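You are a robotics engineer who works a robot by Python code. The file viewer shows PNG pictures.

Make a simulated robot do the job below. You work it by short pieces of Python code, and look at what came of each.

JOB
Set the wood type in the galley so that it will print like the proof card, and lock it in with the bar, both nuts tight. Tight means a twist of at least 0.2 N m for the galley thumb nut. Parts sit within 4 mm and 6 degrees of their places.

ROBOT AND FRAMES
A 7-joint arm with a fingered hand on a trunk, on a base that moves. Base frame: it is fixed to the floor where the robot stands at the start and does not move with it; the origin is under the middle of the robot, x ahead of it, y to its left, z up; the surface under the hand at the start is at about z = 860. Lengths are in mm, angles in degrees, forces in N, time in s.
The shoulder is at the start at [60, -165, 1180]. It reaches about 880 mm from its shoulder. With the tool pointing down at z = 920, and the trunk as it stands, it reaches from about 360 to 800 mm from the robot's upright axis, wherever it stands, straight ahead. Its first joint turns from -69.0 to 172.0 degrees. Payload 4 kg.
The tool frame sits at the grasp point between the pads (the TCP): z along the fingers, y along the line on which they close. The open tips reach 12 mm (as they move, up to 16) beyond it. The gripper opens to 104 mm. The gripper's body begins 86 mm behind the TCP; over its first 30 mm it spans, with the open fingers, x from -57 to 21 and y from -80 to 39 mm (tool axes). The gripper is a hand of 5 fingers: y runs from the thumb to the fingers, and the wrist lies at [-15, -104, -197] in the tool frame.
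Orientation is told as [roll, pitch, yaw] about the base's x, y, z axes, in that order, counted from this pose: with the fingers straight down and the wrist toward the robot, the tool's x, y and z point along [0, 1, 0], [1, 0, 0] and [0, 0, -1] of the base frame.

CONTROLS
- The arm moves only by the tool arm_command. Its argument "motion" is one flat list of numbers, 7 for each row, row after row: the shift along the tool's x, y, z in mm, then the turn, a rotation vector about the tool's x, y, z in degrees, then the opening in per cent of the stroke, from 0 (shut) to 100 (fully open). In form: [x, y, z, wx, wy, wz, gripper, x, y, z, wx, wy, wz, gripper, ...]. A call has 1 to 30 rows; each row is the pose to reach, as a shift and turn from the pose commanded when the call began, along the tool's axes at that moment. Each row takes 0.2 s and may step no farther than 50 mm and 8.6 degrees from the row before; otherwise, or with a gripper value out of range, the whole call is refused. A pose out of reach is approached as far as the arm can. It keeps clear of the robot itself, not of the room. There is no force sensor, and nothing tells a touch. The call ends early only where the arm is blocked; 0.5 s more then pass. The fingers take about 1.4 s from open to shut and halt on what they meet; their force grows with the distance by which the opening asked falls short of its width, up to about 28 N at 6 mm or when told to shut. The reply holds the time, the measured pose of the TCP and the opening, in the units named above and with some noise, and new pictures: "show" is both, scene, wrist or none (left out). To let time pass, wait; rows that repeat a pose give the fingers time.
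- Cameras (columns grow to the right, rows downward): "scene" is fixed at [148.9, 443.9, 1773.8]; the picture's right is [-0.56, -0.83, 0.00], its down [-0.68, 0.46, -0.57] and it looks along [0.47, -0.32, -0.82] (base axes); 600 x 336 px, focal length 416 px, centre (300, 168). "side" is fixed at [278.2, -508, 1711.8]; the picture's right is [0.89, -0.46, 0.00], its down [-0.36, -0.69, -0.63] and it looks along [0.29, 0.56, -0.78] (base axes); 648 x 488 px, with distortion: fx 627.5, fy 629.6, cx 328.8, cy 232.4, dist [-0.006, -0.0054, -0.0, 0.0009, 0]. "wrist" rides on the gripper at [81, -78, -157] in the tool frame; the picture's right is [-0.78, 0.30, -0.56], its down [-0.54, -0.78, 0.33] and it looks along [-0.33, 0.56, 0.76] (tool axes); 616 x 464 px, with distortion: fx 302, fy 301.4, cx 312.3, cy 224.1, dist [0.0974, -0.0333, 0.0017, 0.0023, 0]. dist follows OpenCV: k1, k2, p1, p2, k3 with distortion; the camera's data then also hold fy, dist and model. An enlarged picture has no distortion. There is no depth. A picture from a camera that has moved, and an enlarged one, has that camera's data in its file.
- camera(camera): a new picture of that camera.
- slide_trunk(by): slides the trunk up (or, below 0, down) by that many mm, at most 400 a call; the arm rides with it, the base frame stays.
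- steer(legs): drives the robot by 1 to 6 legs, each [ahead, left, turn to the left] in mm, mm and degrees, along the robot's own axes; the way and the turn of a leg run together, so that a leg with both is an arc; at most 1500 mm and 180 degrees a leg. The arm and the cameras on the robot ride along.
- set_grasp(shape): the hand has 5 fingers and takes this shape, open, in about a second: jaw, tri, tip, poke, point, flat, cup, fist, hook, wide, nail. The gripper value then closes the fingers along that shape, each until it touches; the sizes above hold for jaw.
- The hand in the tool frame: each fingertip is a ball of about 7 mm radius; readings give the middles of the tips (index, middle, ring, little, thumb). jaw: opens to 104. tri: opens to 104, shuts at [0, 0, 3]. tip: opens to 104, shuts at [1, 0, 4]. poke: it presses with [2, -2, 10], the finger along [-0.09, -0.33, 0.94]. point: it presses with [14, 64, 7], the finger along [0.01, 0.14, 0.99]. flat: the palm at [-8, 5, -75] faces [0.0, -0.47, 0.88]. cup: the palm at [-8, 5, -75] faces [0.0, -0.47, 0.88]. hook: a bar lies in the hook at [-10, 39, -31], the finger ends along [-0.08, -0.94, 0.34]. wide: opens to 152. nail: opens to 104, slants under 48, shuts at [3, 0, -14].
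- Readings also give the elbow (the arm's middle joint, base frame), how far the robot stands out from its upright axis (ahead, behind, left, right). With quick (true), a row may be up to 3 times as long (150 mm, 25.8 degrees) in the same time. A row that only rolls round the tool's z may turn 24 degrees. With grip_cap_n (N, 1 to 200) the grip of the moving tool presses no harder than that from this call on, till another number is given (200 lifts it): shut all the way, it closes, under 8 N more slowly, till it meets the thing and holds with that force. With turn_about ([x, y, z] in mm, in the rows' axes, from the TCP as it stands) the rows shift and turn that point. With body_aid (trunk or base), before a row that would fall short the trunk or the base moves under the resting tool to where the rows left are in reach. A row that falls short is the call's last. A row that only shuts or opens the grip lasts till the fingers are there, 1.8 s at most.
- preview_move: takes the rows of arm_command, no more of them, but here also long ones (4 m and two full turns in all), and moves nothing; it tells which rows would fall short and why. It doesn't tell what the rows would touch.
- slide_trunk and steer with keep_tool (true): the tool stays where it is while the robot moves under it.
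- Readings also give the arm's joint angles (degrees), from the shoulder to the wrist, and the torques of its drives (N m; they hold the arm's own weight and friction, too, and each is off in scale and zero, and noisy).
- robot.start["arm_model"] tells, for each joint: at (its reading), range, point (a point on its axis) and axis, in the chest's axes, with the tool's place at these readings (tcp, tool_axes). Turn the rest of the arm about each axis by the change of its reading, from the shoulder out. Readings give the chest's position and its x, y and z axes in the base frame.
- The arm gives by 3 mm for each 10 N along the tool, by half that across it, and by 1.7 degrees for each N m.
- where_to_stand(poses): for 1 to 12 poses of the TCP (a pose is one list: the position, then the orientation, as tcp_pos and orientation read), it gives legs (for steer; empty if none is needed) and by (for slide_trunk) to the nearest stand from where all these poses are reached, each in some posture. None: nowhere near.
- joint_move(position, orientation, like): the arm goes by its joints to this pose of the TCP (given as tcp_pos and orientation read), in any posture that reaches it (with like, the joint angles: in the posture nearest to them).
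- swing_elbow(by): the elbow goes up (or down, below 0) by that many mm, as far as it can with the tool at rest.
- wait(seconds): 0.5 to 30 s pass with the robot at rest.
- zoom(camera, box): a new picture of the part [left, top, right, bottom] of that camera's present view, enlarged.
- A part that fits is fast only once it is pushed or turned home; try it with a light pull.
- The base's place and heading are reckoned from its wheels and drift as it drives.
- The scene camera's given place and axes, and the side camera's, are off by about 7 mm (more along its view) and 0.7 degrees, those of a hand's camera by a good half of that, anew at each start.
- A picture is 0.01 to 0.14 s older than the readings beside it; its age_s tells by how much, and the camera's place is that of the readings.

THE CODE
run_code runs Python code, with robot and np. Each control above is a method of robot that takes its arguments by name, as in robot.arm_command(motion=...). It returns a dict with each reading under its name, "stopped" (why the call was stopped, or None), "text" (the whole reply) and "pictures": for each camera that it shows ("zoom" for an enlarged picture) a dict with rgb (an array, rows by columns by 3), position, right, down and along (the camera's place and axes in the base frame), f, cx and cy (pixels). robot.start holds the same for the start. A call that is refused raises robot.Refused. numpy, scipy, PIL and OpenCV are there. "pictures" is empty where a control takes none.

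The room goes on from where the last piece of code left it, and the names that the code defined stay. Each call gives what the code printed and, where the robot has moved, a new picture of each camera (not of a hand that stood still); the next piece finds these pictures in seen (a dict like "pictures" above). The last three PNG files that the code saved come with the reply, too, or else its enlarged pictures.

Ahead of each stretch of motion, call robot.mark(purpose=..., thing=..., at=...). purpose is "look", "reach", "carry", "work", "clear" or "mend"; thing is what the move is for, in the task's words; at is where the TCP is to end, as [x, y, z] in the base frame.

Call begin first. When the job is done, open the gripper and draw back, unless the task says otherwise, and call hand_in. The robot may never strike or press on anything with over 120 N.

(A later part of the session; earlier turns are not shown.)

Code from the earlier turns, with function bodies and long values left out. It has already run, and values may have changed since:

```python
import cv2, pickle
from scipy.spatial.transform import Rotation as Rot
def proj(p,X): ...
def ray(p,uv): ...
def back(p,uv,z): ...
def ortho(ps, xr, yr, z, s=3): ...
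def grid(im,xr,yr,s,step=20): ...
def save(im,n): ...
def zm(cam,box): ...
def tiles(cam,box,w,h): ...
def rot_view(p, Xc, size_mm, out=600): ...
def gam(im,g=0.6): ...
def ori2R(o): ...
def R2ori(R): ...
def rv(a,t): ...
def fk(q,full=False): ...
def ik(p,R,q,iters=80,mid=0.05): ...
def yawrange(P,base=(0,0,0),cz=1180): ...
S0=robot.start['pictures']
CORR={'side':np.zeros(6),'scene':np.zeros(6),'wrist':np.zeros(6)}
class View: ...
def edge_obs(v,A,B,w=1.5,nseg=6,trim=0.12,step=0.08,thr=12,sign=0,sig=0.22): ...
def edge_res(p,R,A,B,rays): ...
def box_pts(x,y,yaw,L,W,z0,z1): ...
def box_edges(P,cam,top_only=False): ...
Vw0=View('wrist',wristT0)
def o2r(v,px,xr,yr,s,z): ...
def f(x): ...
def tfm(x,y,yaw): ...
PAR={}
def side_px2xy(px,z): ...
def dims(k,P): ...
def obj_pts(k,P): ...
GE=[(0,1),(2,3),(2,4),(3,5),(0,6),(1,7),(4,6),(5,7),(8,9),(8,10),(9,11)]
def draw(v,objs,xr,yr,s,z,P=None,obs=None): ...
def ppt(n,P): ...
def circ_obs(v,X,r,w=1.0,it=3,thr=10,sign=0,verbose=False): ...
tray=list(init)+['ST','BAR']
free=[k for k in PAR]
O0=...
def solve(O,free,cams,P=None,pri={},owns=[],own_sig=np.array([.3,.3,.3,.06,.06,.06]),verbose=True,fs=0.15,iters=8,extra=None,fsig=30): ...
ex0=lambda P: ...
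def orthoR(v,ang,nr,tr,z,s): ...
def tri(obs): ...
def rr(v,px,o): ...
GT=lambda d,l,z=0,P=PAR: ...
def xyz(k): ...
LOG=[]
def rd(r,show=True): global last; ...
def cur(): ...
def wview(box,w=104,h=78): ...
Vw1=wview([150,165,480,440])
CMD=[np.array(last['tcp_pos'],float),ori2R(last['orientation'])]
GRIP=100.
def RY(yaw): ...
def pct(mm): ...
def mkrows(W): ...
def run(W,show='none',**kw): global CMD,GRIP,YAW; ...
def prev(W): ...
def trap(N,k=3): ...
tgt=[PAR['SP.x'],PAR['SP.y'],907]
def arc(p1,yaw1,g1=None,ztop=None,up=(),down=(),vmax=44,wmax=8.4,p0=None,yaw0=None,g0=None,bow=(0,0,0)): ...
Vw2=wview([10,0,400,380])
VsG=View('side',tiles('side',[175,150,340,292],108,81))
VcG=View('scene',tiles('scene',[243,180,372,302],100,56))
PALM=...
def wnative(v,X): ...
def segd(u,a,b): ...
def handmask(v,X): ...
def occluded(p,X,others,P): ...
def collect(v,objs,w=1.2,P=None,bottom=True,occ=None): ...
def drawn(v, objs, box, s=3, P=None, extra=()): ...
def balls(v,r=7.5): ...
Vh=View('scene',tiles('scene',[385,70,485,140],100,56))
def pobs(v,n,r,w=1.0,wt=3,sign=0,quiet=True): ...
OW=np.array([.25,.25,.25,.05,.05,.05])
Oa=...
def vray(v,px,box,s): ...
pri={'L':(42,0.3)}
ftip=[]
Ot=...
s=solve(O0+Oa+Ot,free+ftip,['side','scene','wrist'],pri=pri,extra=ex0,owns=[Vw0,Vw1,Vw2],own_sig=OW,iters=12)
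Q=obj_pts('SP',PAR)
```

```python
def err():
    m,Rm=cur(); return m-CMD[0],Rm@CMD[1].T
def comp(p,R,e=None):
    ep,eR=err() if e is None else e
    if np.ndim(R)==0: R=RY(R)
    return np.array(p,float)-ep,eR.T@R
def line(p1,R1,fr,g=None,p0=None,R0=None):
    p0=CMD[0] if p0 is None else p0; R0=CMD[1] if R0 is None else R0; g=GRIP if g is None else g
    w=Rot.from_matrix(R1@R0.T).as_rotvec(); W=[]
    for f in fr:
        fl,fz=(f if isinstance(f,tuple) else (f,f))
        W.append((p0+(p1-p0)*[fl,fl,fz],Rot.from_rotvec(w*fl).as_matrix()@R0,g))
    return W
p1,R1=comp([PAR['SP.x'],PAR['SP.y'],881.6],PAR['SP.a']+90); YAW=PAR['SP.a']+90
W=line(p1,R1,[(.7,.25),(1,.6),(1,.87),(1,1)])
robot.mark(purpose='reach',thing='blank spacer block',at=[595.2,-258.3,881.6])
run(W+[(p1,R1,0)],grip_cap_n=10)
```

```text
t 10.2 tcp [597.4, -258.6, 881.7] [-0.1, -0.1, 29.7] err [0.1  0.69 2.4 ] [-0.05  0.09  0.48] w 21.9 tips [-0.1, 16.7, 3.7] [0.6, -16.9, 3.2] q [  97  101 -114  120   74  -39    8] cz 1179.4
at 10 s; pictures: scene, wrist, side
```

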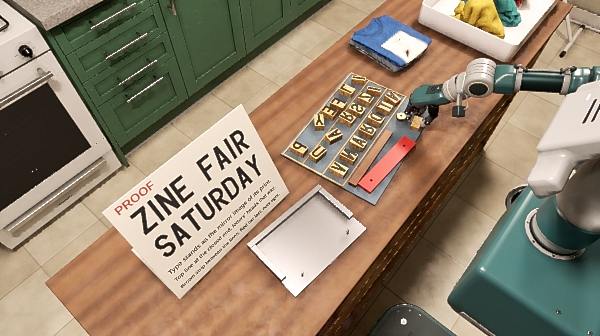

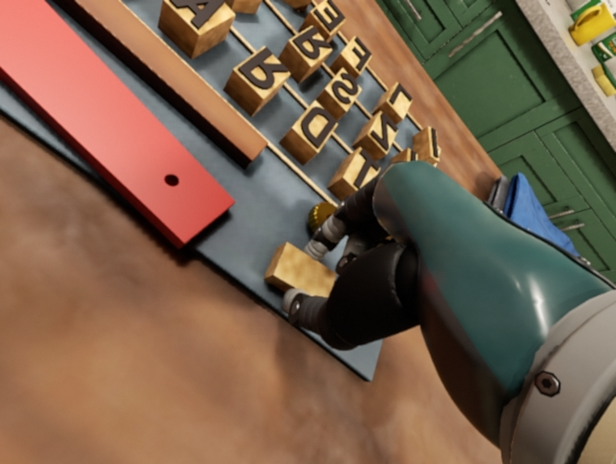

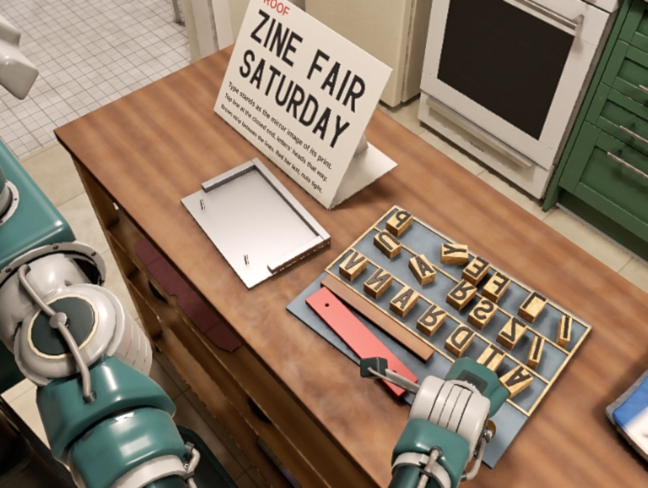

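```python
Vw3=wview([130,20,400,380])
for v in(Vw1,Vw2,Vw3): print(v.Rt.T@(v.p0-v.tcp),np.degrees(Rot.from_matrix((v.Rt.T@v.R0)@(Vw1.Rt.T@Vw1.R0).T).as_rotvec()))
print(ori2R(robot.start['orientation']).T@(Vw0.p0-np.array(robot.start['tcp_pos'])))
print(seen['wrist']['position'],Vw3.p0,seen['wrist']['right'].tolist(),last['text'])
save(drawn(Vw3,['SP','BAR','ST'],[200,170,360,350],6,extra=balls(Vw3)),'a.png')
Vh3=View('scene',tiles('scene',[385,70,485,140],100,56))
save(drawn(Vh3,['SP'],[402,100,442,135],24,extra=balls(Vw3)),'b.png')
```

```text
[  81.8   -77.21 -157.92] [0. 0. 0.]
[  80.5   -76.96 -155.89] [-0.17 -0.02  0.18]
[  81.93  -76.83 -156.68] [-0.04 -0.05  0.09]
[  80.17  -77.6  -155.96]
[ 489.7 -225.4 1038.1] [ 489.7 -225.4 1038.1] [0.6407, -0.5262, 0.5591] t: 10.2
tcp_pos: [597.4, -258.6, 881.7]
orientation: [-0.1, -0.1, 29.7]
gripper_width: 21.9
shape: tip
fingertips: [[-0.1, 16.7, 3.7], [-8.9, -4.6, -49.9], [-25.8, -6.4, -58.6], [-35.6, -8.4, -63.9], [0.6, -16.9, 3.2]]
joint angles: [97.0, 101.4, -114.5, 119.6, 74.5, -38.7, 7.9]
joint torques: [3.31, -0.82, 5.71, 2.07, -0.12, 0.73, 0.13]
elbow: [245.5, -479.1, 1166.6]
joints allow a turn about the tool's z of: [140.0, -180.0]
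trunk travel left (down, up): [-675.0, 235.0]
robot x, y, heading: [103.4, 8.4, 14.9]
stands out: [453.0, 240.0, 240.0, 571.0]
chest position: [108.8, 1.2, 1179.4]
chest axes: [[0.9671, 0.2545, -0.0009], [-0.2545, 0.9671, 0.004], [0.0018, -0.0036, 1.0]]
at 10 s; pictures: a.png, b.png
```

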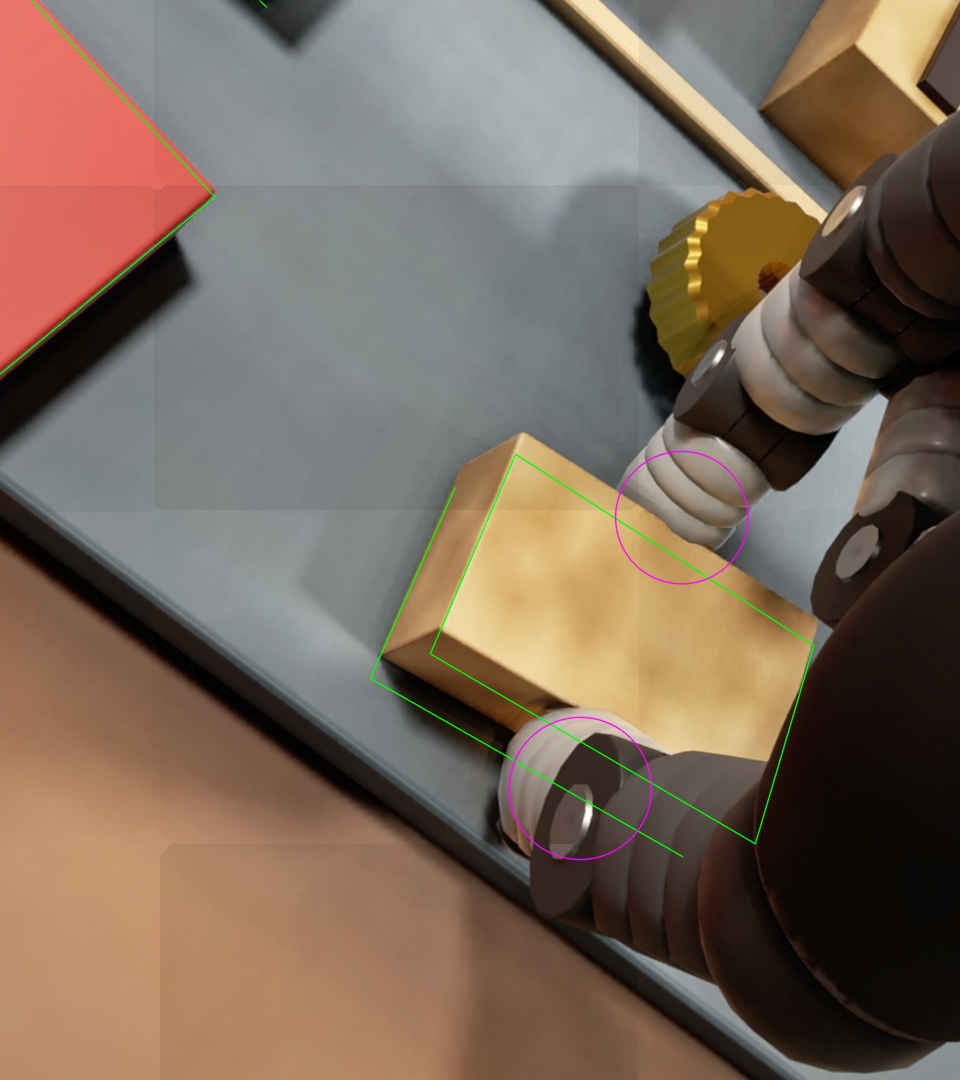

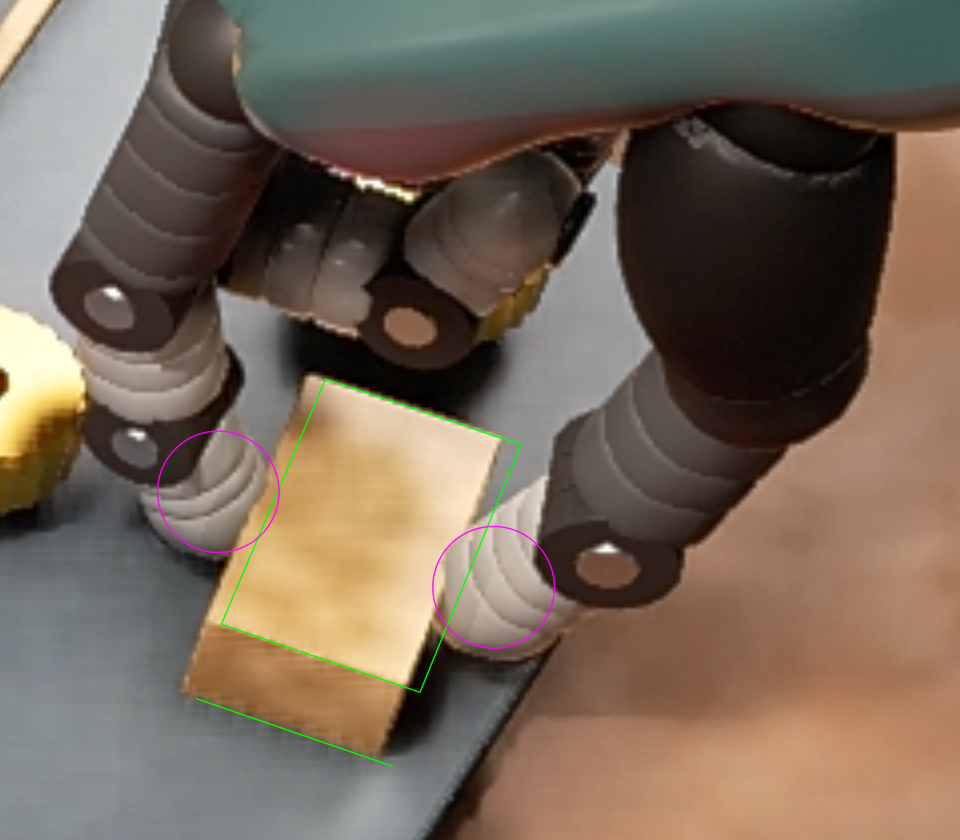

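```python
stat=[k for k in tray if k!='SP']
Vw3.sig=np.array([3,3,3,.5,.5,.5])
for w in(1.2,0.6):
    O3=collect(Vw3,stat,w)+pobs(Vw3,'h2',3.5,w,sign=1)
    s=solve(O3,[],[],owns=[Vw3])
print(Vw3.own,s['sd'])
def campose_tool(v):
    p,R=v.pose(); return v.Rt.T@(p-v.tcp),v.Rt.T@R
for v in(Vw1,Vw2,Vw3):
    a,b=campose_tool(v); print(a,np.degrees(Rot.from_matrix(b@campose_tool(Vw1)[1].T).as_rotvec()))
# FK from joints
for L_ in LOG:
    p,R=fk(np.array(L_['joint angles'])); Ca=np.array(L_['chest axes']).T
    print(L_['t'],np.array(L_['chest position'])+Ca@p-L_['tcp_pos'],R2ori(Ca@R)-L_['orientation'])
```

```text
n 210 med 0.057 frac>0.4 0.1 prior 0.2 it 2
n 209 med 0.059 frac>0.4 0.06 prior 0.2 it 1
[-0.37 -0.5  -0.31 -0.1  -0.07 -0.14] [0.07 0.04 0.13 0.04 0.03 0.01]
[  80.27  -79.61 -159.95] [0. 0. 0.]
[  79.42  -79.22 -157.65] [-0.16 -0.08  0.27]
[  80.95  -79.51 -158.2 ] [-0.02 -0.22  0.27]
0.9 [-2.41 -0.61  0.73] [-0.09 -0.06 -0.01]
2.7 [-3.15  0.26  1.57] [-0.01 -0.07  0.08]
7.7 [-1.18 -0.66  0.32] [-0.07 -0.1  -0.14]
10.2 [-2.14  0.44  1.26] [-0.16 -0.02 -0.15]
at 10 s; pictures: none, as the robot has not moved
```

```python
ms=[campose_tool(v) for v in(Vw1,Vw2,Vw3)]
MP=np.mean([a for a,b in ms],0); MR=Rot.from_matrix([b for a,b in ms]).mean().as_matrix()
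def toolpose(v):
    p,R=v.pose(); Rt=R@MR.T; return p-Rt@MP,Rt
Vw1.cmd=(np.array(LOG[1]['tcp_pos']),ori2R(LOG[1]['orientation'])); Vw2.cmd=(np.array(tgt,float),RY(29.7156)); Vw3.cmd=(CMD[0].copy(),CMD[1].copy())
def rep(v):
    p,R=toolpose(v); print('tool',p,R2ori(R),'vs cmd',p-v.cmd[0],np.degrees(Rot.from_matrix(R@v.cmd[1].T).as_rotvec()),'vs reading',p-v.tcp,np.degrees(Rot.from_matrix(R@v.Rt.T).as_rotvec()))
for v in(Vw1,Vw2,Vw3): rep(v)
print(MP)
```

```text
tool [ 399.08  253.44 1091.63] [ 0.2   0.16 14.78] vs cmd [-0.22  0.54  1.13] [0.08 0.08 0.18] vs reading [-0.22  0.54  1.13] [0.08 0.08 0.18]
tool [ 593.56 -257.96  908.46] [ 0.12  0.1  30.11] vs cmd [-1.34  0.46  1.46] [0.05 0.15 0.4 ] vs reading [ 0.76 -0.56 -0.84] [ 0.07 -0.08 -0.09]
tool [ 597.   -258.5   881.41] [-0.22 -0.06 29.61] vs cmd [-0.3   0.79  2.11] [-0.17  0.06  0.38] vs reading [-0.4   0.1  -0.29] [-0.12 -0.03 -0.09]
[  80.22  -79.44 -158.6 ]
at 10 s; pictures: none, as the robot has not moved
```

```python
EOFF=np.array([-0.3,0.6,1.8]); EYAW=0.38
def go(p,yaw,g=None,check=True,**kw):
    rk={k:kw.pop(k) for k in('grip_cap_n',) if k in kw}; pre=kw.pop('pre',[]); post=kw.pop('post',None)
    if pre: kw.update(p0=pre[-1][0],g0=pre[-1][2])
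    W=pre+arc(np.array(p)-EOFF,yaw-EYAW,g,**kw)
    if post: W+=post(W[-1])
    if check:
        idx=np.unique(np.linspace(0,len(W)-1,min(30,len(W))).round().astype(int)); tx=robot.preview_move(motion=mkrows([W[i] for i in idx]))['text']
        if not tx.startswith('every row'): print(len(W),tx); raise RuntimeError('preview')
    return run(W,**rk)
YAW=R2ori(CMD[1])[2]
tgt=GT(24,4.0,901)
robot.mark(purpose='carry',thing='blank spacer block',at=[float(a) for a in GT(22,4,881)])
go(tgt,PAR['gyaw']+90,up=(6,18,34),ztop=935,down=(20,7))
Vw4=wview([110,60,420,440]); Vw4.cmd=(CMD[0].copy(),CMD[1].copy())
save(drawn(Vw4,['G'],[110,60,420,440],3,extra=balls(Vw4)),'a.png')
```

```text
t 14.6 tcp [531.0, 207.9, 900.5] [0.0, -0.2, 99.0] err [-1.84  0.33  1.3 ] [0.2  0.03 0.3 ] w 21.7 tips [-0.1, 16.7, 3.7] [0.8, -17.5, 2.8] q [  91   29 -105  104   95  -39  -13] cz 1180.4
at 15 s; pictures: scene, wrist, side, a.png
```

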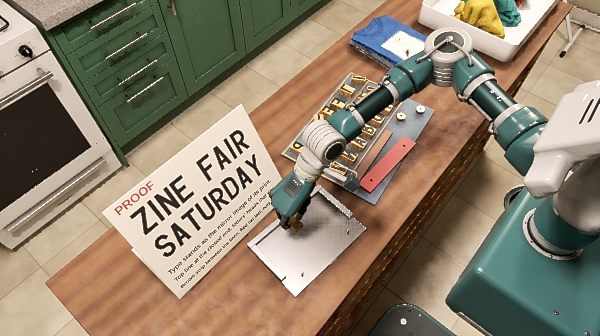

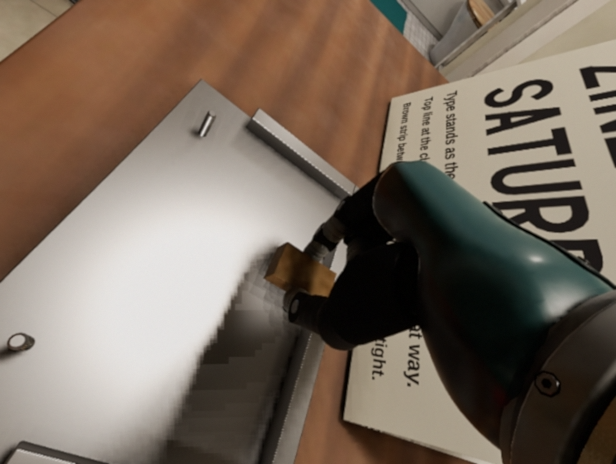

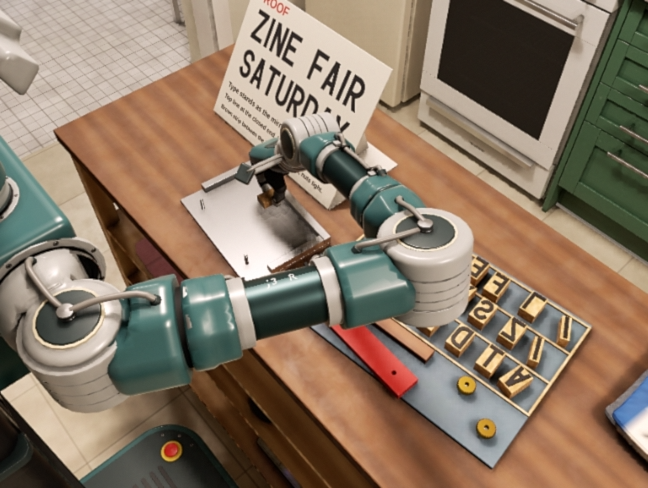

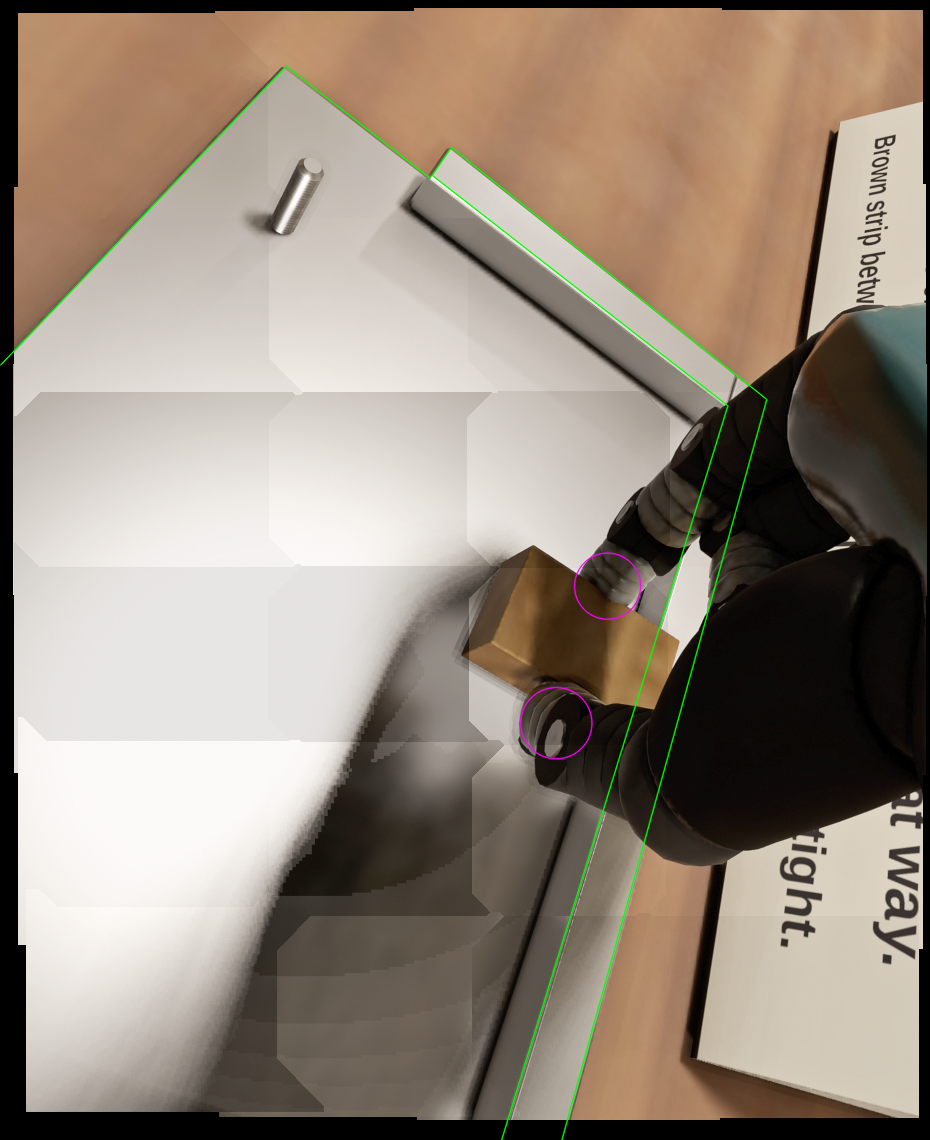

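```python
def bn(k): return k.rstrip('gh')
_dims=dims
def dims(k,P): return _dims(bn(k),P)
_obj=obj_pts
def obj_R(k,P): return Rot.from_euler('xyz',[P.get(k+'.rx',0),P.get(k+'.ry',0),P[k+'.a']],degrees=True).as_matrix()
def obj_pts(k,P):
    if k+'.z' in P:   # free pose, origin at the middle of the top face
        L,W_,h=dims(k,P); return box_pts(0,0,0,L,W_,-h,0)@obj_R(k,P).T+[P[k+'.x'],P[k+'.y'],P[k+'.z']]
    return _obj(k,P)
def setpose(k,p,R,P=PAR):
    e=Rot.from_matrix(R).as_euler('xyz',degrees=True)
    for n,a in zip(('x','y','z','rx','ry','a'),np.r_[p,e]): P[k+'.'+n]=float(a)
def getpose(k,P=PAR): return obj_pts(k,P)[:4].mean(0),obj_R(k,P)
def collect(v,objs,w=1.2,P=None,bottom=True,occ=None,signed=True):
    P=P or PAR; p,R=v.pose(); O=[]; occ=objs if occ is None else occ; big=lambda o: bn(o) in('G','ST','BAR')
    for k in objs:
        Q=obj_pts(k,P); c=Q[:4].mean(0); near=[o for o in occ if o!=k and np.linalg.norm(obj_pts(o,P)[:4].mean(0)-c)<(260 if (big(o) or big(k)) else 110)]
        E=GE if k=='G' else box_edges(Q,p,not bottom)
        if k.endswith('h'):
            vis=[i-4 for i,j in E if i>=4]; E=E+[(i,i+4) for i in range(4) if (i in vis) or ((i-1)%4 in vis)]
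        for i,j in E:
            sign=0
            if signed and not big(k) and k==bn(k) and i<4:
                n=np.cross(Q[j]-Q[i],(Q[i]+Q[j])/2-p); sign=1 if n@(c-Q[i])>0 else -1
            L=np.linalg.norm(Q[i]-Q[j])
            r=edge_obs(v,Q[i],Q[j],w=w,nseg=int(np.clip(L/5,2,14)),sign=sign,thr=8)
            if not len(r): continue
            d=r@R.T; e=(Q[j]-Q[i])/L; b=d@e; t=(((p-Q[i])@e)-b*(d@(p-Q[i])))/(1-b*b); X=Q[i]+t[:,None]*e
            bad=occluded(p,X,near,P)
            if v.cam=='wrist' and hasattr(v,'tips'): bad|=handmask(v,X)
            if (~bad).any(): O.append(('e',v,k,i,j,r[~bad],1.0 if (i<4 or k=='G' or k.endswith('h')) else 0.5))
    return O
def fview(cam,X,rad=45):
    q=dict(S0[cam]); p,R=View(cam,S0[cam]).pose(); q.update(position=p,right=R[:,0],down=R[:,1],along=R[:,2])
    u=proj(q,X); r=rad*q['f']/np.linalg.norm(X-p); w,h=(108,81) if cam=='side' else (100,56)
    bx=[u[0]-max(r,w/2),u[1]-max(r,h/2),u[0]+max(r,w/2),u[1]+max(r,h/2)]
    v=View(cam,tiles(cam,bx,w,h)); v.box=[u[0]-r,u[1]-r,u[0]+r,u[1]+r]; return v
def sq(v,objs,n=500,extra=(),box=None):
    box=v.box if box is None else box
    return cv2.resize(drawn(v,objs,box,n/(box[2]-box[0]),extra=extra),(n,n))
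def localize(v,objs,pts_=(),occ=None,ws=(1.5,0.6)):
    v.sig=np.array([.8,.8,.8,.15,.15,.15])
    for w in ws:
        O=collect(v,objs,w,occ=occ)
        for n in pts_:
            if not handmask(v,ppt(n,PAR)[None])[0]: O+=pobs(v,n,2.0 if n[0]=='s' else 3.5,w,sign=-1 if n[0]=='s' else 1)
        s=solve(O,[],[],owns=[v],verbose=False)
    print('loc n',len(s['e']),'med',np.median(np.abs(s['e'])).round(3),'own',v.own,'sd',s['sd']); v.O=O; return O
Vw4.ts+=tiles('wrist',[0,300,130,464],104,78)
localize(Vw4,['G'],['s1','s2']); rep(Vw4)
def fit_held(k,vw,rel,others=(),fixed=True,n=500,ws=(2.0,1.0,0.5)):
    p,R=toolpose(vw); setpose(k+'h',p+R@rel[0],R@rel[1]); X=getpose(k+'h')[0]; vs=[vw]
    if fixed: vs+=[fview(c,X,42 if k not in('ST','BAR') else 125) for c in('side','scene')]
    fr=[k+'h.'+e for e in('x','y','z','rx','ry','a')]; pri={f:(PAR[f],s) for f,s in zip(fr,(1.5,1.5,1.0,2,2,2))}
    for w in ws:
        O=sum([collect(v,[k+'h'],w,occ=list(others)) for v in vs],[]); s=solve(O,fr,[],pri=pri,verbose=False)
    ph,Rh=getpose(k+'h'); rel=(R.T@(ph-p),R.T@Rh)
    print('held',k,'n',len(s['e']),'med',np.median(np.abs(s['e'])).round(2),'in tool',rel[0],'world',[round(PAR[f],2) for f in fr],'sd',s['sd'])
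    save(np.hstack([sq(vw,[k+'h']+list(others),n,box=[225,190,385,350] if k not in('ST','BAR') else [100,60,460,420])]+[sq(v,[k+'h']+list(others),n) for v in vs[1:]]),'a.png')
    return rel
p3,R3=toolpose(Vw3); pS,RS=getpose('SP'); rel=(R3.T@(pS-p3)*[1,0,1],R3.T@RS)
rel=fit_held('SP',Vw4,rel,['G'])
```

```text
loc n 57 med 0.114 own [-0.39  1.28 -0.3  -0.1  -0.03 -0.07] sd [0.04 0.09 0.09 0.05 0.04 0.03]
tool [530.93 209.13 900.59] [ 0.02 -0.2  98.9 ] vs cmd [-1.91  1.56  1.39] [0.19 0.05 0.2 ] vs reading [-0.07  1.23  0.09] [-0.01  0.02 -0.1 ]
held SP n 88 med 0.1 in tool [ 1.17  0.56 -0.2 ] world [529.69, 209.51, 900.79, 0.25, 0.82, 8.34] sd [0.04 0.04 0.07 0.28 0.23 0.16]
at 15 s; pictures: a.png
```

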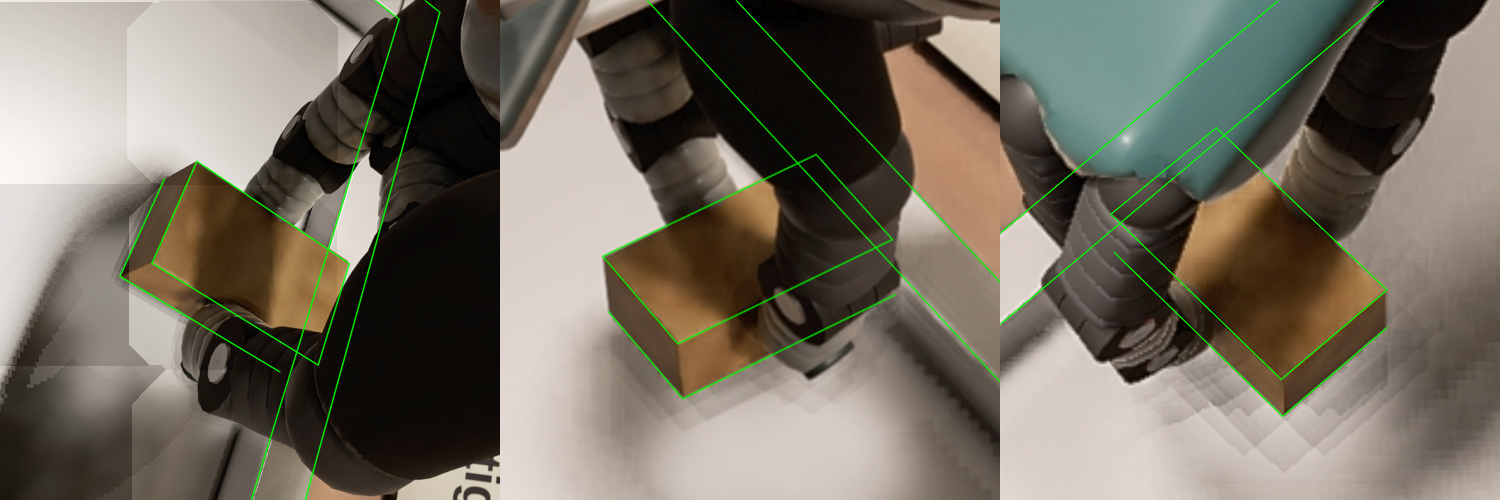

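```python
def tri2(a,b):
    o=[]
    for v,px,box,s in(a,b): p,R=v.pose(); o.append((p,R@vray(v,px,box,s)))
    X=tri(o); return X,[np.linalg.norm(np.cross(X-p,d)).round(2) for p,d in o]
p2,R2_=toolpose(Vw2)
for n,pw,pc in(('thumb cap',(403,975),(760,449)),('idx dip',(646,170),(138,293)),('ti',(604,349),(206,345)),('tt',(406,920),(648,487))):
    X,e=tri2((Vw2,pw,(240,200),8),(Vh,pc,(402,100),24)); print(n,R2_.T@(X-p2),e)
for n,pw,pc in(('thumb cap',(570,820),(607,567)),('idx dip',(708,361),(134,447)),('idx pip',(843,210),(108,306)),('mid dip',(858,551),(410,325))):
    X,e=tri2((Vw3,pw,(200,170),6),(Vh3,pc,(402,100),24)); print(n,R3.T@(X-p3),e)
```

```text
thumb cap [  9.53 -36.2  -17.09] [np.float64(0.03), np.float64(0.03)]
idx dip [ 9.26 34.54 -9.24] [np.float64(0.26), np.float64(0.26)]
ti [ 0.93 26.    3.96] [np.float64(0.17), np.float64(0.17)]
tt [  0.53 -26.22   3.63] [np.float64(0.03), np.float64(0.03)]
thumb cap [  9.92 -27.95 -16.88] [np.float64(0.03), np.float64(0.03)]
idx dip [ 9.04 27.13 -9.23] [np.float64(0.09), np.float64(0.09)]
idx pip [ 12.26  34.58 -33.49] [np.float64(0.17), np.float64(0.17)]
mid dip [ -1.19   2.46 -32.36] [np.float64(0.02), np.float64(0.02)]
at 15 s; pictures: none, as the robot has not moved
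```

```python
def cmd_for(k,ptop,yaw,full=True):
    ph,Rh=getpose(k+'h'); yaw0=PAR[k+'h.a']
    if bn(k) in('SP','Z','I1','I2','N','S','ST','BAR'): yaw=yaw+180*round((yaw0-yaw)/180)
    D=rv([0,0,1],np.radians(yaw))@Rh.T if full else rv([0,0,1],np.radians(yaw-yaw0))
    pt,Rt=toolpose(VW); return CMD[0]+(np.array(ptop)+D@(pt-ph)-pt),D@CMD[1]
def setyaw():
    global YAW
    y=R2ori(CMD[1])[2]; YAW=y+360*round((YAW-y)/360)
VW=Vw4
p1,R1=cmd_for('SP',GT(21.7,4.5,PAR['zg']+13.6),PAR['gyaw'])
print(p1-CMD[0])
W=line(p1,R1,[(.6,.3),(.85,.65),(1,.9),(1,1)])
robot.mark(purpose='carry',thing='blank spacer block',at=[float(a) for a in p1+EOFF])
run(W+[(p1,R1,pct(33))]); setyaw()
def boxdist(X,k,P=PAR):
    Q=obj_pts(k,P); L,W_,h=dims(k,P); o=np.abs((X-Q.mean(0))@obj_R(k,P))-np.array([L,W_,h])/2
    return np.linalg.norm(np.maximum(o,0),axis=-1)+np.minimum(o.max(-1),0)
def clear(k,yaw,op,off=(0,0),depth=4,others=None):
    R=RY(yaw); c=obj_pts(k,PAR)[:4].mean(0); c=c+R@[off[0],off[1],depth]; t=np.linspace(0,1,8)[:,None]; out=[]
    li=np.radians(33+(38-op)*0.5); lt=np.radians(20+(38-op)*0.4)
    for sg,r,l in((1,7.2,li),(-1,8.0,lt)):
        X=c+(np.array([0,sg*(op/2+r),0])+t*16*np.array([0,sg*np.sin(l),-np.cos(l)]))@R.T
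        d={o:boxdist(X,o).min()-r for o in others if o!=k}; o=min(d,key=d.get); out.append((o,round(d[o],1)))
    return out
rem=[k for k in tray if k!='SP']
for k,dy,op in[('Z',0,46),('Z',90,32),('I1',0,47),('N',0,48),('R1',-270,30),('E',0,47),('F',90,32),('A1',0,48),('I2',0,48),('S',0,46),('A3',-180,48),('T',0,48),('U',0,48),('R2',0,48),('D',0,48),('A2',0,48),('Y',0,48)]:
    print(k,PAR[k+'.a']+dy,clear(k,PAR[k+'.a']+dy,op,others=rem))
    if (k,dy)!=('Z',0): rem.remove(k)
```

```text
[  5.05  -0.46 -19.92]
t 17.6 tcp [534.4, 207.9, 881.2] [-0.9, 0.0, 99.4] err [-3.5   0.79  1.92] [ 0.27 -0.03 -0.05] w 34.4 tips [0.5, 24.0, 4.3] [-0.8, -23.7, 3.2] q [  89   28 -106  103   93  -38  -14] cz 1180.4
Z 22.08493328454046 [('L', np.float64(0.3)), ('T', np.float64(0.5))]
Z 112.08493328454045 [('S', np.float64(3.4)), ('I1', np.float64(-0.5))]
I1 39.522681271903764 [('L', np.float64(16.0)), ('A3', np.float64(2.0))]
N 22.017161650088397 [('U', np.float64(21.2)), ('ST', np.float64(0.6))]
R1 -71.58747511635352 [('S', np.float64(-2.7)), ('A2', np.float64(16.5))]
E 21.95027564903054 [('Y', np.float64(23.9)), ('F', np.float64(21.9))]
F 113.93060229108987 [('Y', np.float64(28.0)), ('L', np.float64(13.9))]
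A1 22.02788577248794 [('A2', np.float64(5.9)), ('ST', np.float64(0.8))]
I2 44.78207446412792 [('L', np.float64(24.8)), ('L', np.float64(51.5))]
S 22.00627872817298 [('L', np.float64(32.7)), ('D', np.float64(0.4))]
A3 6.169248223744177 [('T', np.float64(33.1)), ('T', np.float64(19.0))]
T 21.991664665009843 [('D', np.float64(33.2)), ('D', np.float64(32.7))]
U -77.92700900223466 [('A2', np.float64(8.4)), ('P', np.float64(16.9))]
R2 202.07486979714625 [('ST', np.float64(2.5)), ('D', np.float64(32.6))]
D 21.99747653731654 [('ST', np.float64(66.9)), ('ST', np.float64(12.3))]
A2 87.85057500102202 [('P', np.float64(38.4)), ('Y', np.float64(46.1))]
Y 147.90629847462353 [('P', np.float64(59.2)), ('L', np.float64(100.5))]
at 18 s; pictures: scene, wrist, side
```

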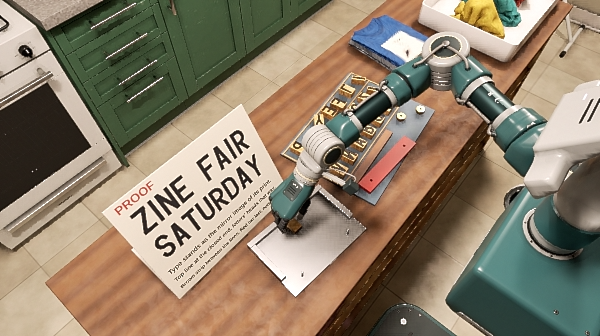

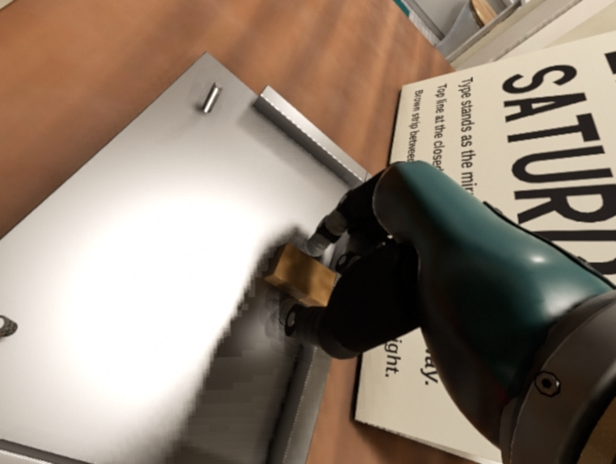

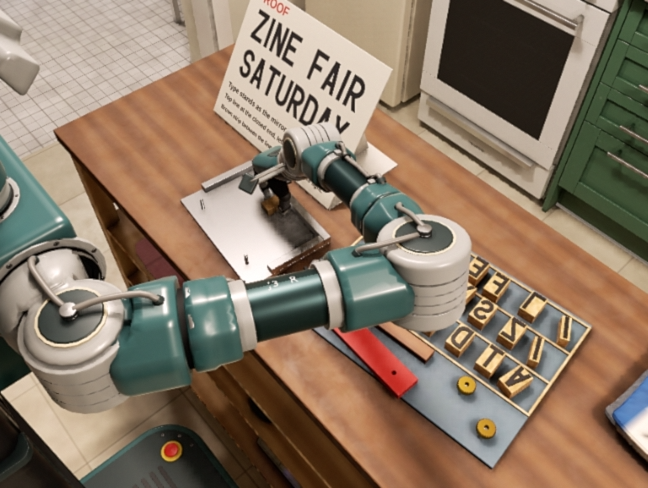

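```python
def gview(box=(110,40,420,464)):
    v=wview(list(box)); v.cmd=(CMD[0].copy(),CMD[1].copy()); return v
Vw5=gview((0,40,420,464)); localize(Vw5,['G'],['s1','s2']); rep(Vw4); rep(Vw5)
def g2(x,y):
    d=rv([0,0,1],-np.radians(PAR['gyaw']))@[x-PAR['gx'],y-PAR['gy'],0]; return -d[0],d[1]
def setg(k,d,l,da=0):
    X=GT(d,l); PAR[k+'g.x'],PAR[k+'g.y'],PAR[k+'g.a']=X[0],X[1],PAR['gyaw']+da
def fit_flat(ks,vs,occ,ws=(1.5,0.6),bottom=True):
    for w in ws:
        O=sum([collect(v,ks,w,occ=occ,bottom=bottom) for v in vs],[])
        for k in ks:
            Ok=[o for o in O if o[2]==k]
            if Ok: s=solve(Ok,[k+'.x',k+'.y',k+'.a'],[],verbose=False,fsig=2); STAT[k]=(len(s['e']),np.median(np.abs(s['e'])).round(2))
STAT={}
def showg(ks):
    for k in ks:
        d,l=g2(PAR[k+'.x'],PAR[k+'.y']); L,W_,h=dims(k,PAR); print(k,'depth %.2f..%.2f lat %.2f..%.2f yaw %.2f'%(d-L/2,d+L/2,l-W_/2,l+W_/2,(PAR[k+'.a']-PAR['gyaw']+90)%180-90),STAT.get(k))
setg('SP',22.5,4.5); vs=[Vw5,fview('side',GT(22,4,880)),fview('scene',GT(22,4,880))]
fit_flat(['SPg'],vs,['G']); showg(['SPg'])
save(np.hstack([sq(Vw5,['SPg','G'],box=[225,190,385,350])]+[sq(v,['SPg','G']) for v in vs[1:]]),'a.png')
```

```text
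loc n 60 med 0.11 own [ 1.1   0.23 -0.31 -0.08  0.05 -0.02] sd [0.07 0.22 0.13 0.06 0.07 0.05]
tool [530.93 209.13 900.59] [ 0.02 -0.2  98.9 ] vs cmd [-1.91  1.56  1.39] [0.19 0.05 0.2 ] vs reading [-0.07  1.23  0.09] [-0.01  0.02 -0.1 ]
tool [536.16 208.38 881.41] [-0.85 -0.   99.39] vs cmd [-1.74  1.28  2.13] [ 0.26  0.01 -0.05] vs reading [1.76 0.48 0.21] [-0.01  0.05 -0.01]
SPg depth 0.34..42.31 lat -7.50..16.38 yaw 0.21 (77, np.float64(0.19))
at 18 s; pictures: a.png
```

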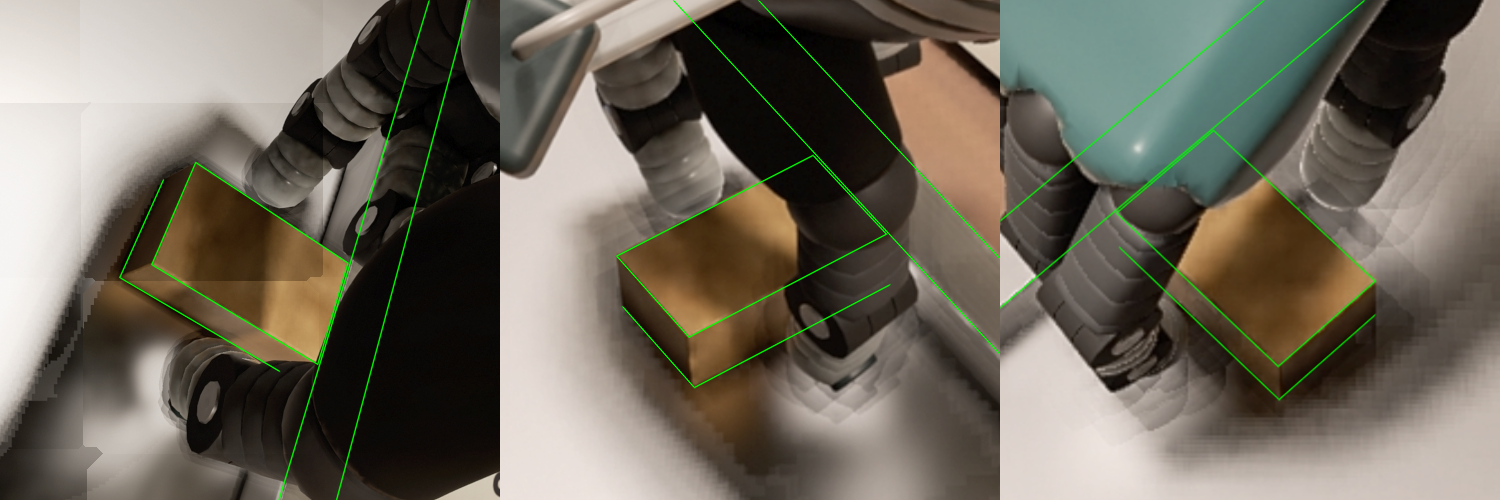

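```python
TRAY=[k for k in tray if k!='SP']; GAL=['SPg']
def reach(k,yaw,op,off=(0,0),z=906,up=(6,18,30),ztop=935,name=None,**kw):
    c=obj_pts(k,PAR)[:4].mean(0)+RY(yaw)@[off[0],off[1],0]; c[2]=z
    robot.mark(purpose='reach',thing=name or 'type letter '+k[0],at=[float(c[0]),float(c[1]),889.])
    go(c,yaw,pct(op),up=up,ztop=ztop,down=(16,6),**kw)
def look_pick(k,box=(130,60,400,400),show=True):
    global VW
    VW=gview(box); near=[o for o in TRAY if np.linalg.norm(obj_pts(o,PAR)[:4].mean(0)-VW.tcp)<230]
    localize(VW,near,occ=TRAY); rep(VW)
    p,R=toolpose(VW); print(k,'in tool',R.T@(obj_pts(k,PAR)[:4].mean(0)-p),'dyaw',(R2ori(R)[2]-PAR[k+'.a']+45)%90-45)
    bl=[(p+R@[0.5,s*(VW.wd/2+r),3.8],r) for s,r in((1,7),(-1,8))]
    if show: save(drawn(VW,near,[200,150,390,370],4,extra=bl),'a.png')
def check_gal(ks=None,cams=('side','scene'),fn='b.png',yr=(70,340),xr=(400,600)):
    ks=GAL if ks is None else ks
    vs=[View(c,tiles(c,*{'side':([175,150,340,292],108,81),'scene':([243,180,372,302],100,56)}[c])) for c in cams]
    if ks: fit_flat(ks,vs,GAL+['G'],bottom=False); showg(GAL)
    ims=[]
    for v in vs:
        p,R=v.pose(); s=3.4; z=PAR['zg']+20.8
        d=np.arange(-20,160,1/s)[:,None]; l=np.arange(125,-125,-1/s)[None,:]; c,sn=np.cos(np.radians(PAR['gyaw'])),np.sin(np.radians(PAR['gyaw']))
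        X=np.stack([PAR['gx']-d*c-l*sn,PAR['gy']-d*sn+l*c,z+0*(d+l)],-1); im=np.nan_to_num(v.sample(X)).astype(np.uint8)
        def px(X):
            e=X-p; Y=p+e*(z-p[2])/e[2]; a,b=g2(Y[0],Y[1]); return int((125-b)*s*16),int((a+20)*s*16)
        for k in GAL:
            Q=obj_pts(k,PAR)
            for i in range(4): cv2.line(im,px(Q[i]),px(Q[(i+1)%4]),(0,255,0),1,cv2.LINE_AA,4)
        ims.append(im)
    save(np.hstack(ims),fn); return vs
EOFF=np.array([-0.8,0.6,1.7]); EYAW=0.3
reach('Z',PAR['Z.a'],46.5)
look_pick('Z'); check_gal()
```

```text
t 22.5 tcp [749.7, -194.3, 905.8] [0.2, 0.2, 22.1] err [0.37 1.52 1.5 ] [0.11 0.26 0.31] w 45.9 tips [-0.3, 29.9, 4.3] [0.2, -31.4, 2.8] q [  95   74 -109   97   75  -40   24] cz 1183.4
loc n 225 med 0.052 own [ 0.63 -1.23 -0.74 -0.16 -0.07 -0.08] sd [0.04 0.03 0.08 0.04 0.07 0.02]
tool [ 749.41 -195.57  905.44] [ 0.15 -0.02 22.16] vs cmd [0.08 0.25 1.14] [0.15 0.04 0.38] vs reading [-0.29 -1.27 -0.36] [ 0.04 -0.22  0.06]
Z in tool [ 0.61 -0.69 16.94] dyaw 0.07567568012968451
SPg depth 0.55..42.52 lat -7.70..16.19 yaw 0.04 (48, np.float64(0.08))
at 22 s; pictures: scene, wrist, side, a.png, b.png
```

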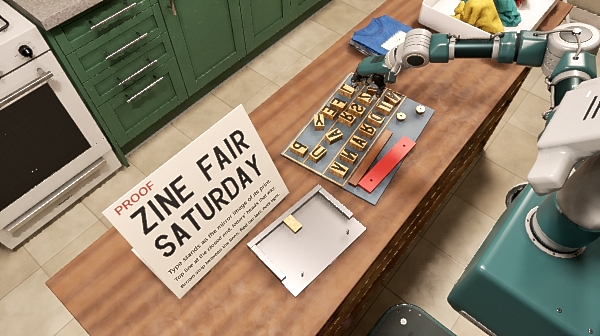

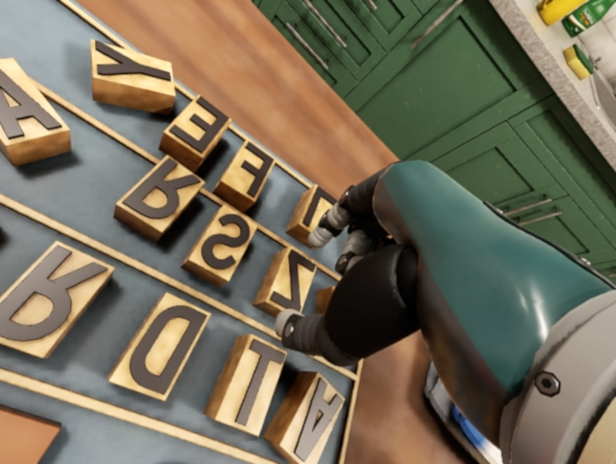

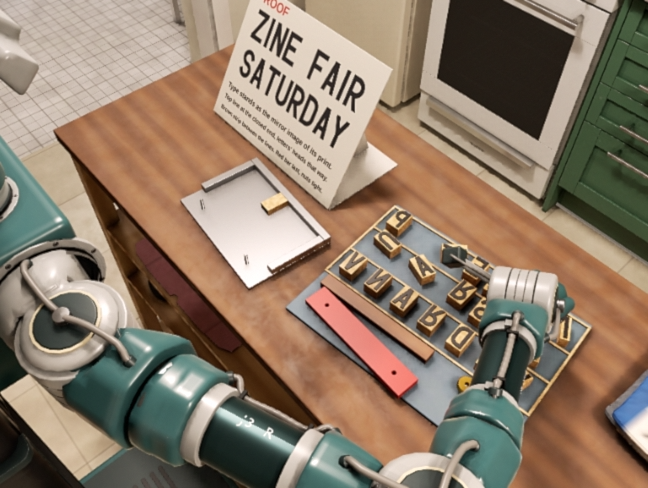

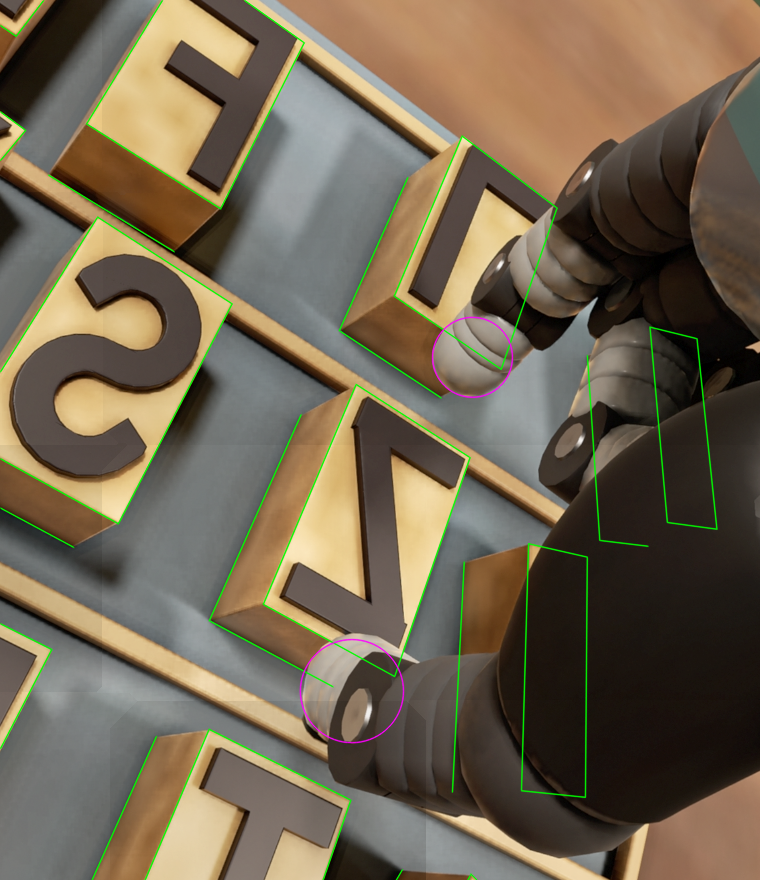

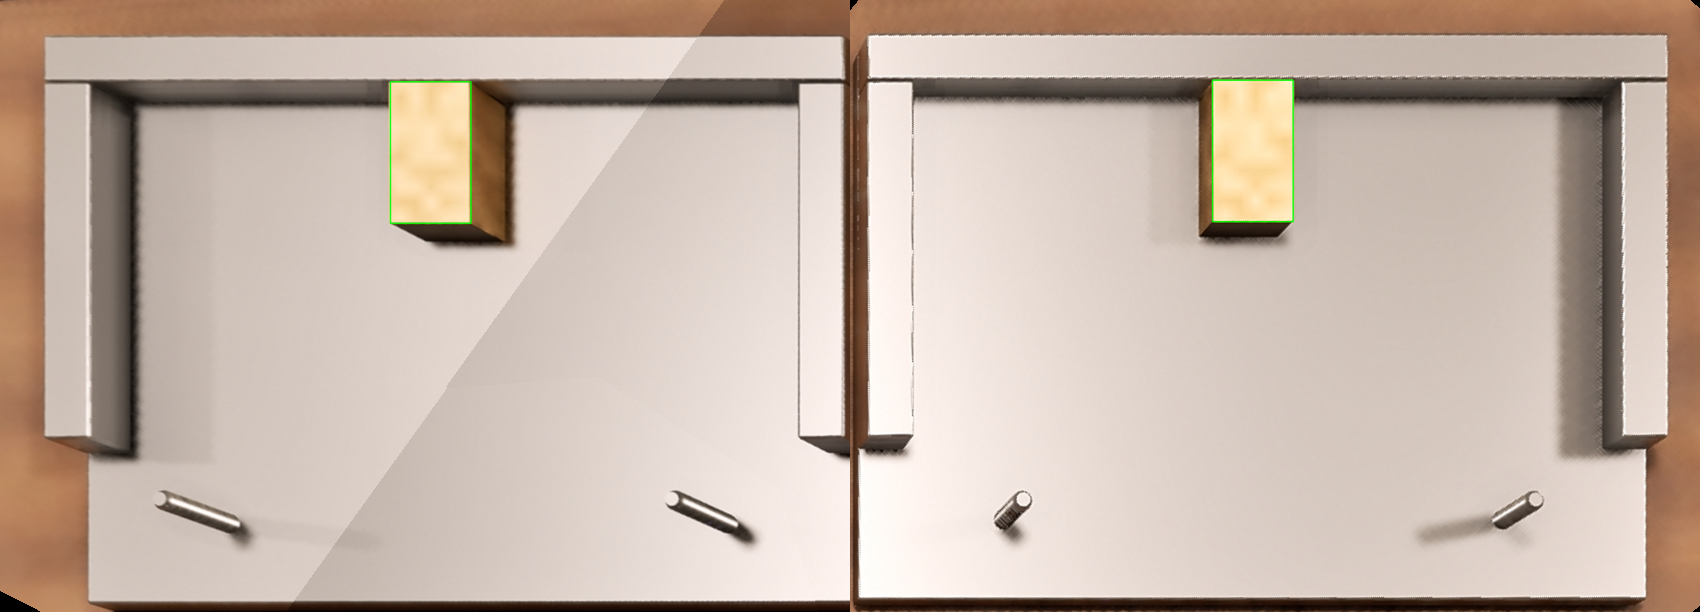

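```python
def rel_cmd(pt_new,Rt_new):
    pt,Rt=toolpose(VW); return CMD[0]+(pt_new-pt),(Rt_new@Rt.T)@CMD[1]
def grasp(k,yaw,inhand=(0.6,0.3,0.4),cap=10,wexp=None,via=None,name=None):
    global REL
    pb,Rb=getpose(k); Rt=RY(yaw); pt=pb-Rt@np.array(inhand); p1,R1=rel_cmd(pt,Rt)
    W=line(p1,R1,[(.8,.25),(1,.62),(1,.88),(1,1)]) if via is None else via(p1,R1)
    robot.mark(purpose='reach',thing=name or 'type letter '+k[0],at=[float(a) for a in pt])
    r=run(W+[(W[-1][0],W[-1][1],0)],grip_cap_n=cap); setyaw()
    REL=(np.array([inhand[0],0.4,inhand[2]]),Rt.T@Rb)
    if wexp and not (wexp-4.5<r['gripper_width']<wexp+1.5): raise RuntimeError('width')
    TRAY.remove(k)
def carry(k,d,l,yaw,z=913.5,ztop=938,name=None,up=(5,17,33),**kw):
    X=GT(d,l,z)-RY(yaw)@(REL[0]*[1,1,0]); robot.mark(purpose='carry',thing=name or 'type letter '+k[0],at=[float(X[0]),float(X[1]),892.])
    go(X,yaw,up=up,ztop=ztop,down=(14,5),**kw)
def look_held(k,box=(0,0,420,464)):
    global VW,REL
    VW=gview(box); localize(VW,['G']+GAL,['s1','s2'] if 'BARg' not in GAL else []); rep(VW)
    REL=fit_held(k,VW,REL,['G']+GAL)
    d,l=g2(PAR[k+'h.x'],PAR[k+'h.y']); print('galley d,l',round(d,2),round(l,2))
grasp('Z',PAR['Z.a'],wexp=42)
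EOFF=np.array([-1.0,1.0,1.5])
carry('Z',23.5,-90,PAR['gyaw'])
look_held('Z')
```

```text
t 24.9 tcp [746.8, -194.6, 891.1] [0.2, 0.2, 22.1] err [-1.6   1.54  3.34] [0.26 0.3  0.39] w 37.7 tips [1.3, 26.7, 4.4] [-0.1, -26.3, 2.8] q [  93   73 -109   97   73  -38   25] cz 1183.4
t 28.5 tcp [546.1, 115.4, 913.9] [0.1, 0.0, 9.2] err [-2.47  1.63  1.9 ] [0.1  0.02 0.42] w 37.7 tips [0.2, 25.7, 3.5] [-0.1, -26.3, 2.8] q [  92   30 -106  127   46  -87  108] cz 1180.0
loc n 78 med 0.071 own [ 1.01 -1.15 -1.32  0.07 -0.19 -0.09] sd [0.09 0.08 0.1  0.1  0.09 0.05]
tool [546.99 114.13 914.12] [ 0.19 -0.29  9.18] vs cmd [-1.58  0.35  2.12] [ 0.23 -0.26  0.39] vs reading [ 0.89 -1.27  0.22] [ 0.14 -0.27 -0.02]
held Z n 105 med 0.1 in tool [0.15 0.54 1.46] world [547.51, 114.37, 912.66, -0.16, 0.76, 9.05] sd [0.05 0.03 0.05 0.15 0.22 0.1 ]
galley d,l 24.02 -90.99
at 28 s; pictures: scene, wrist, side, a.png
```

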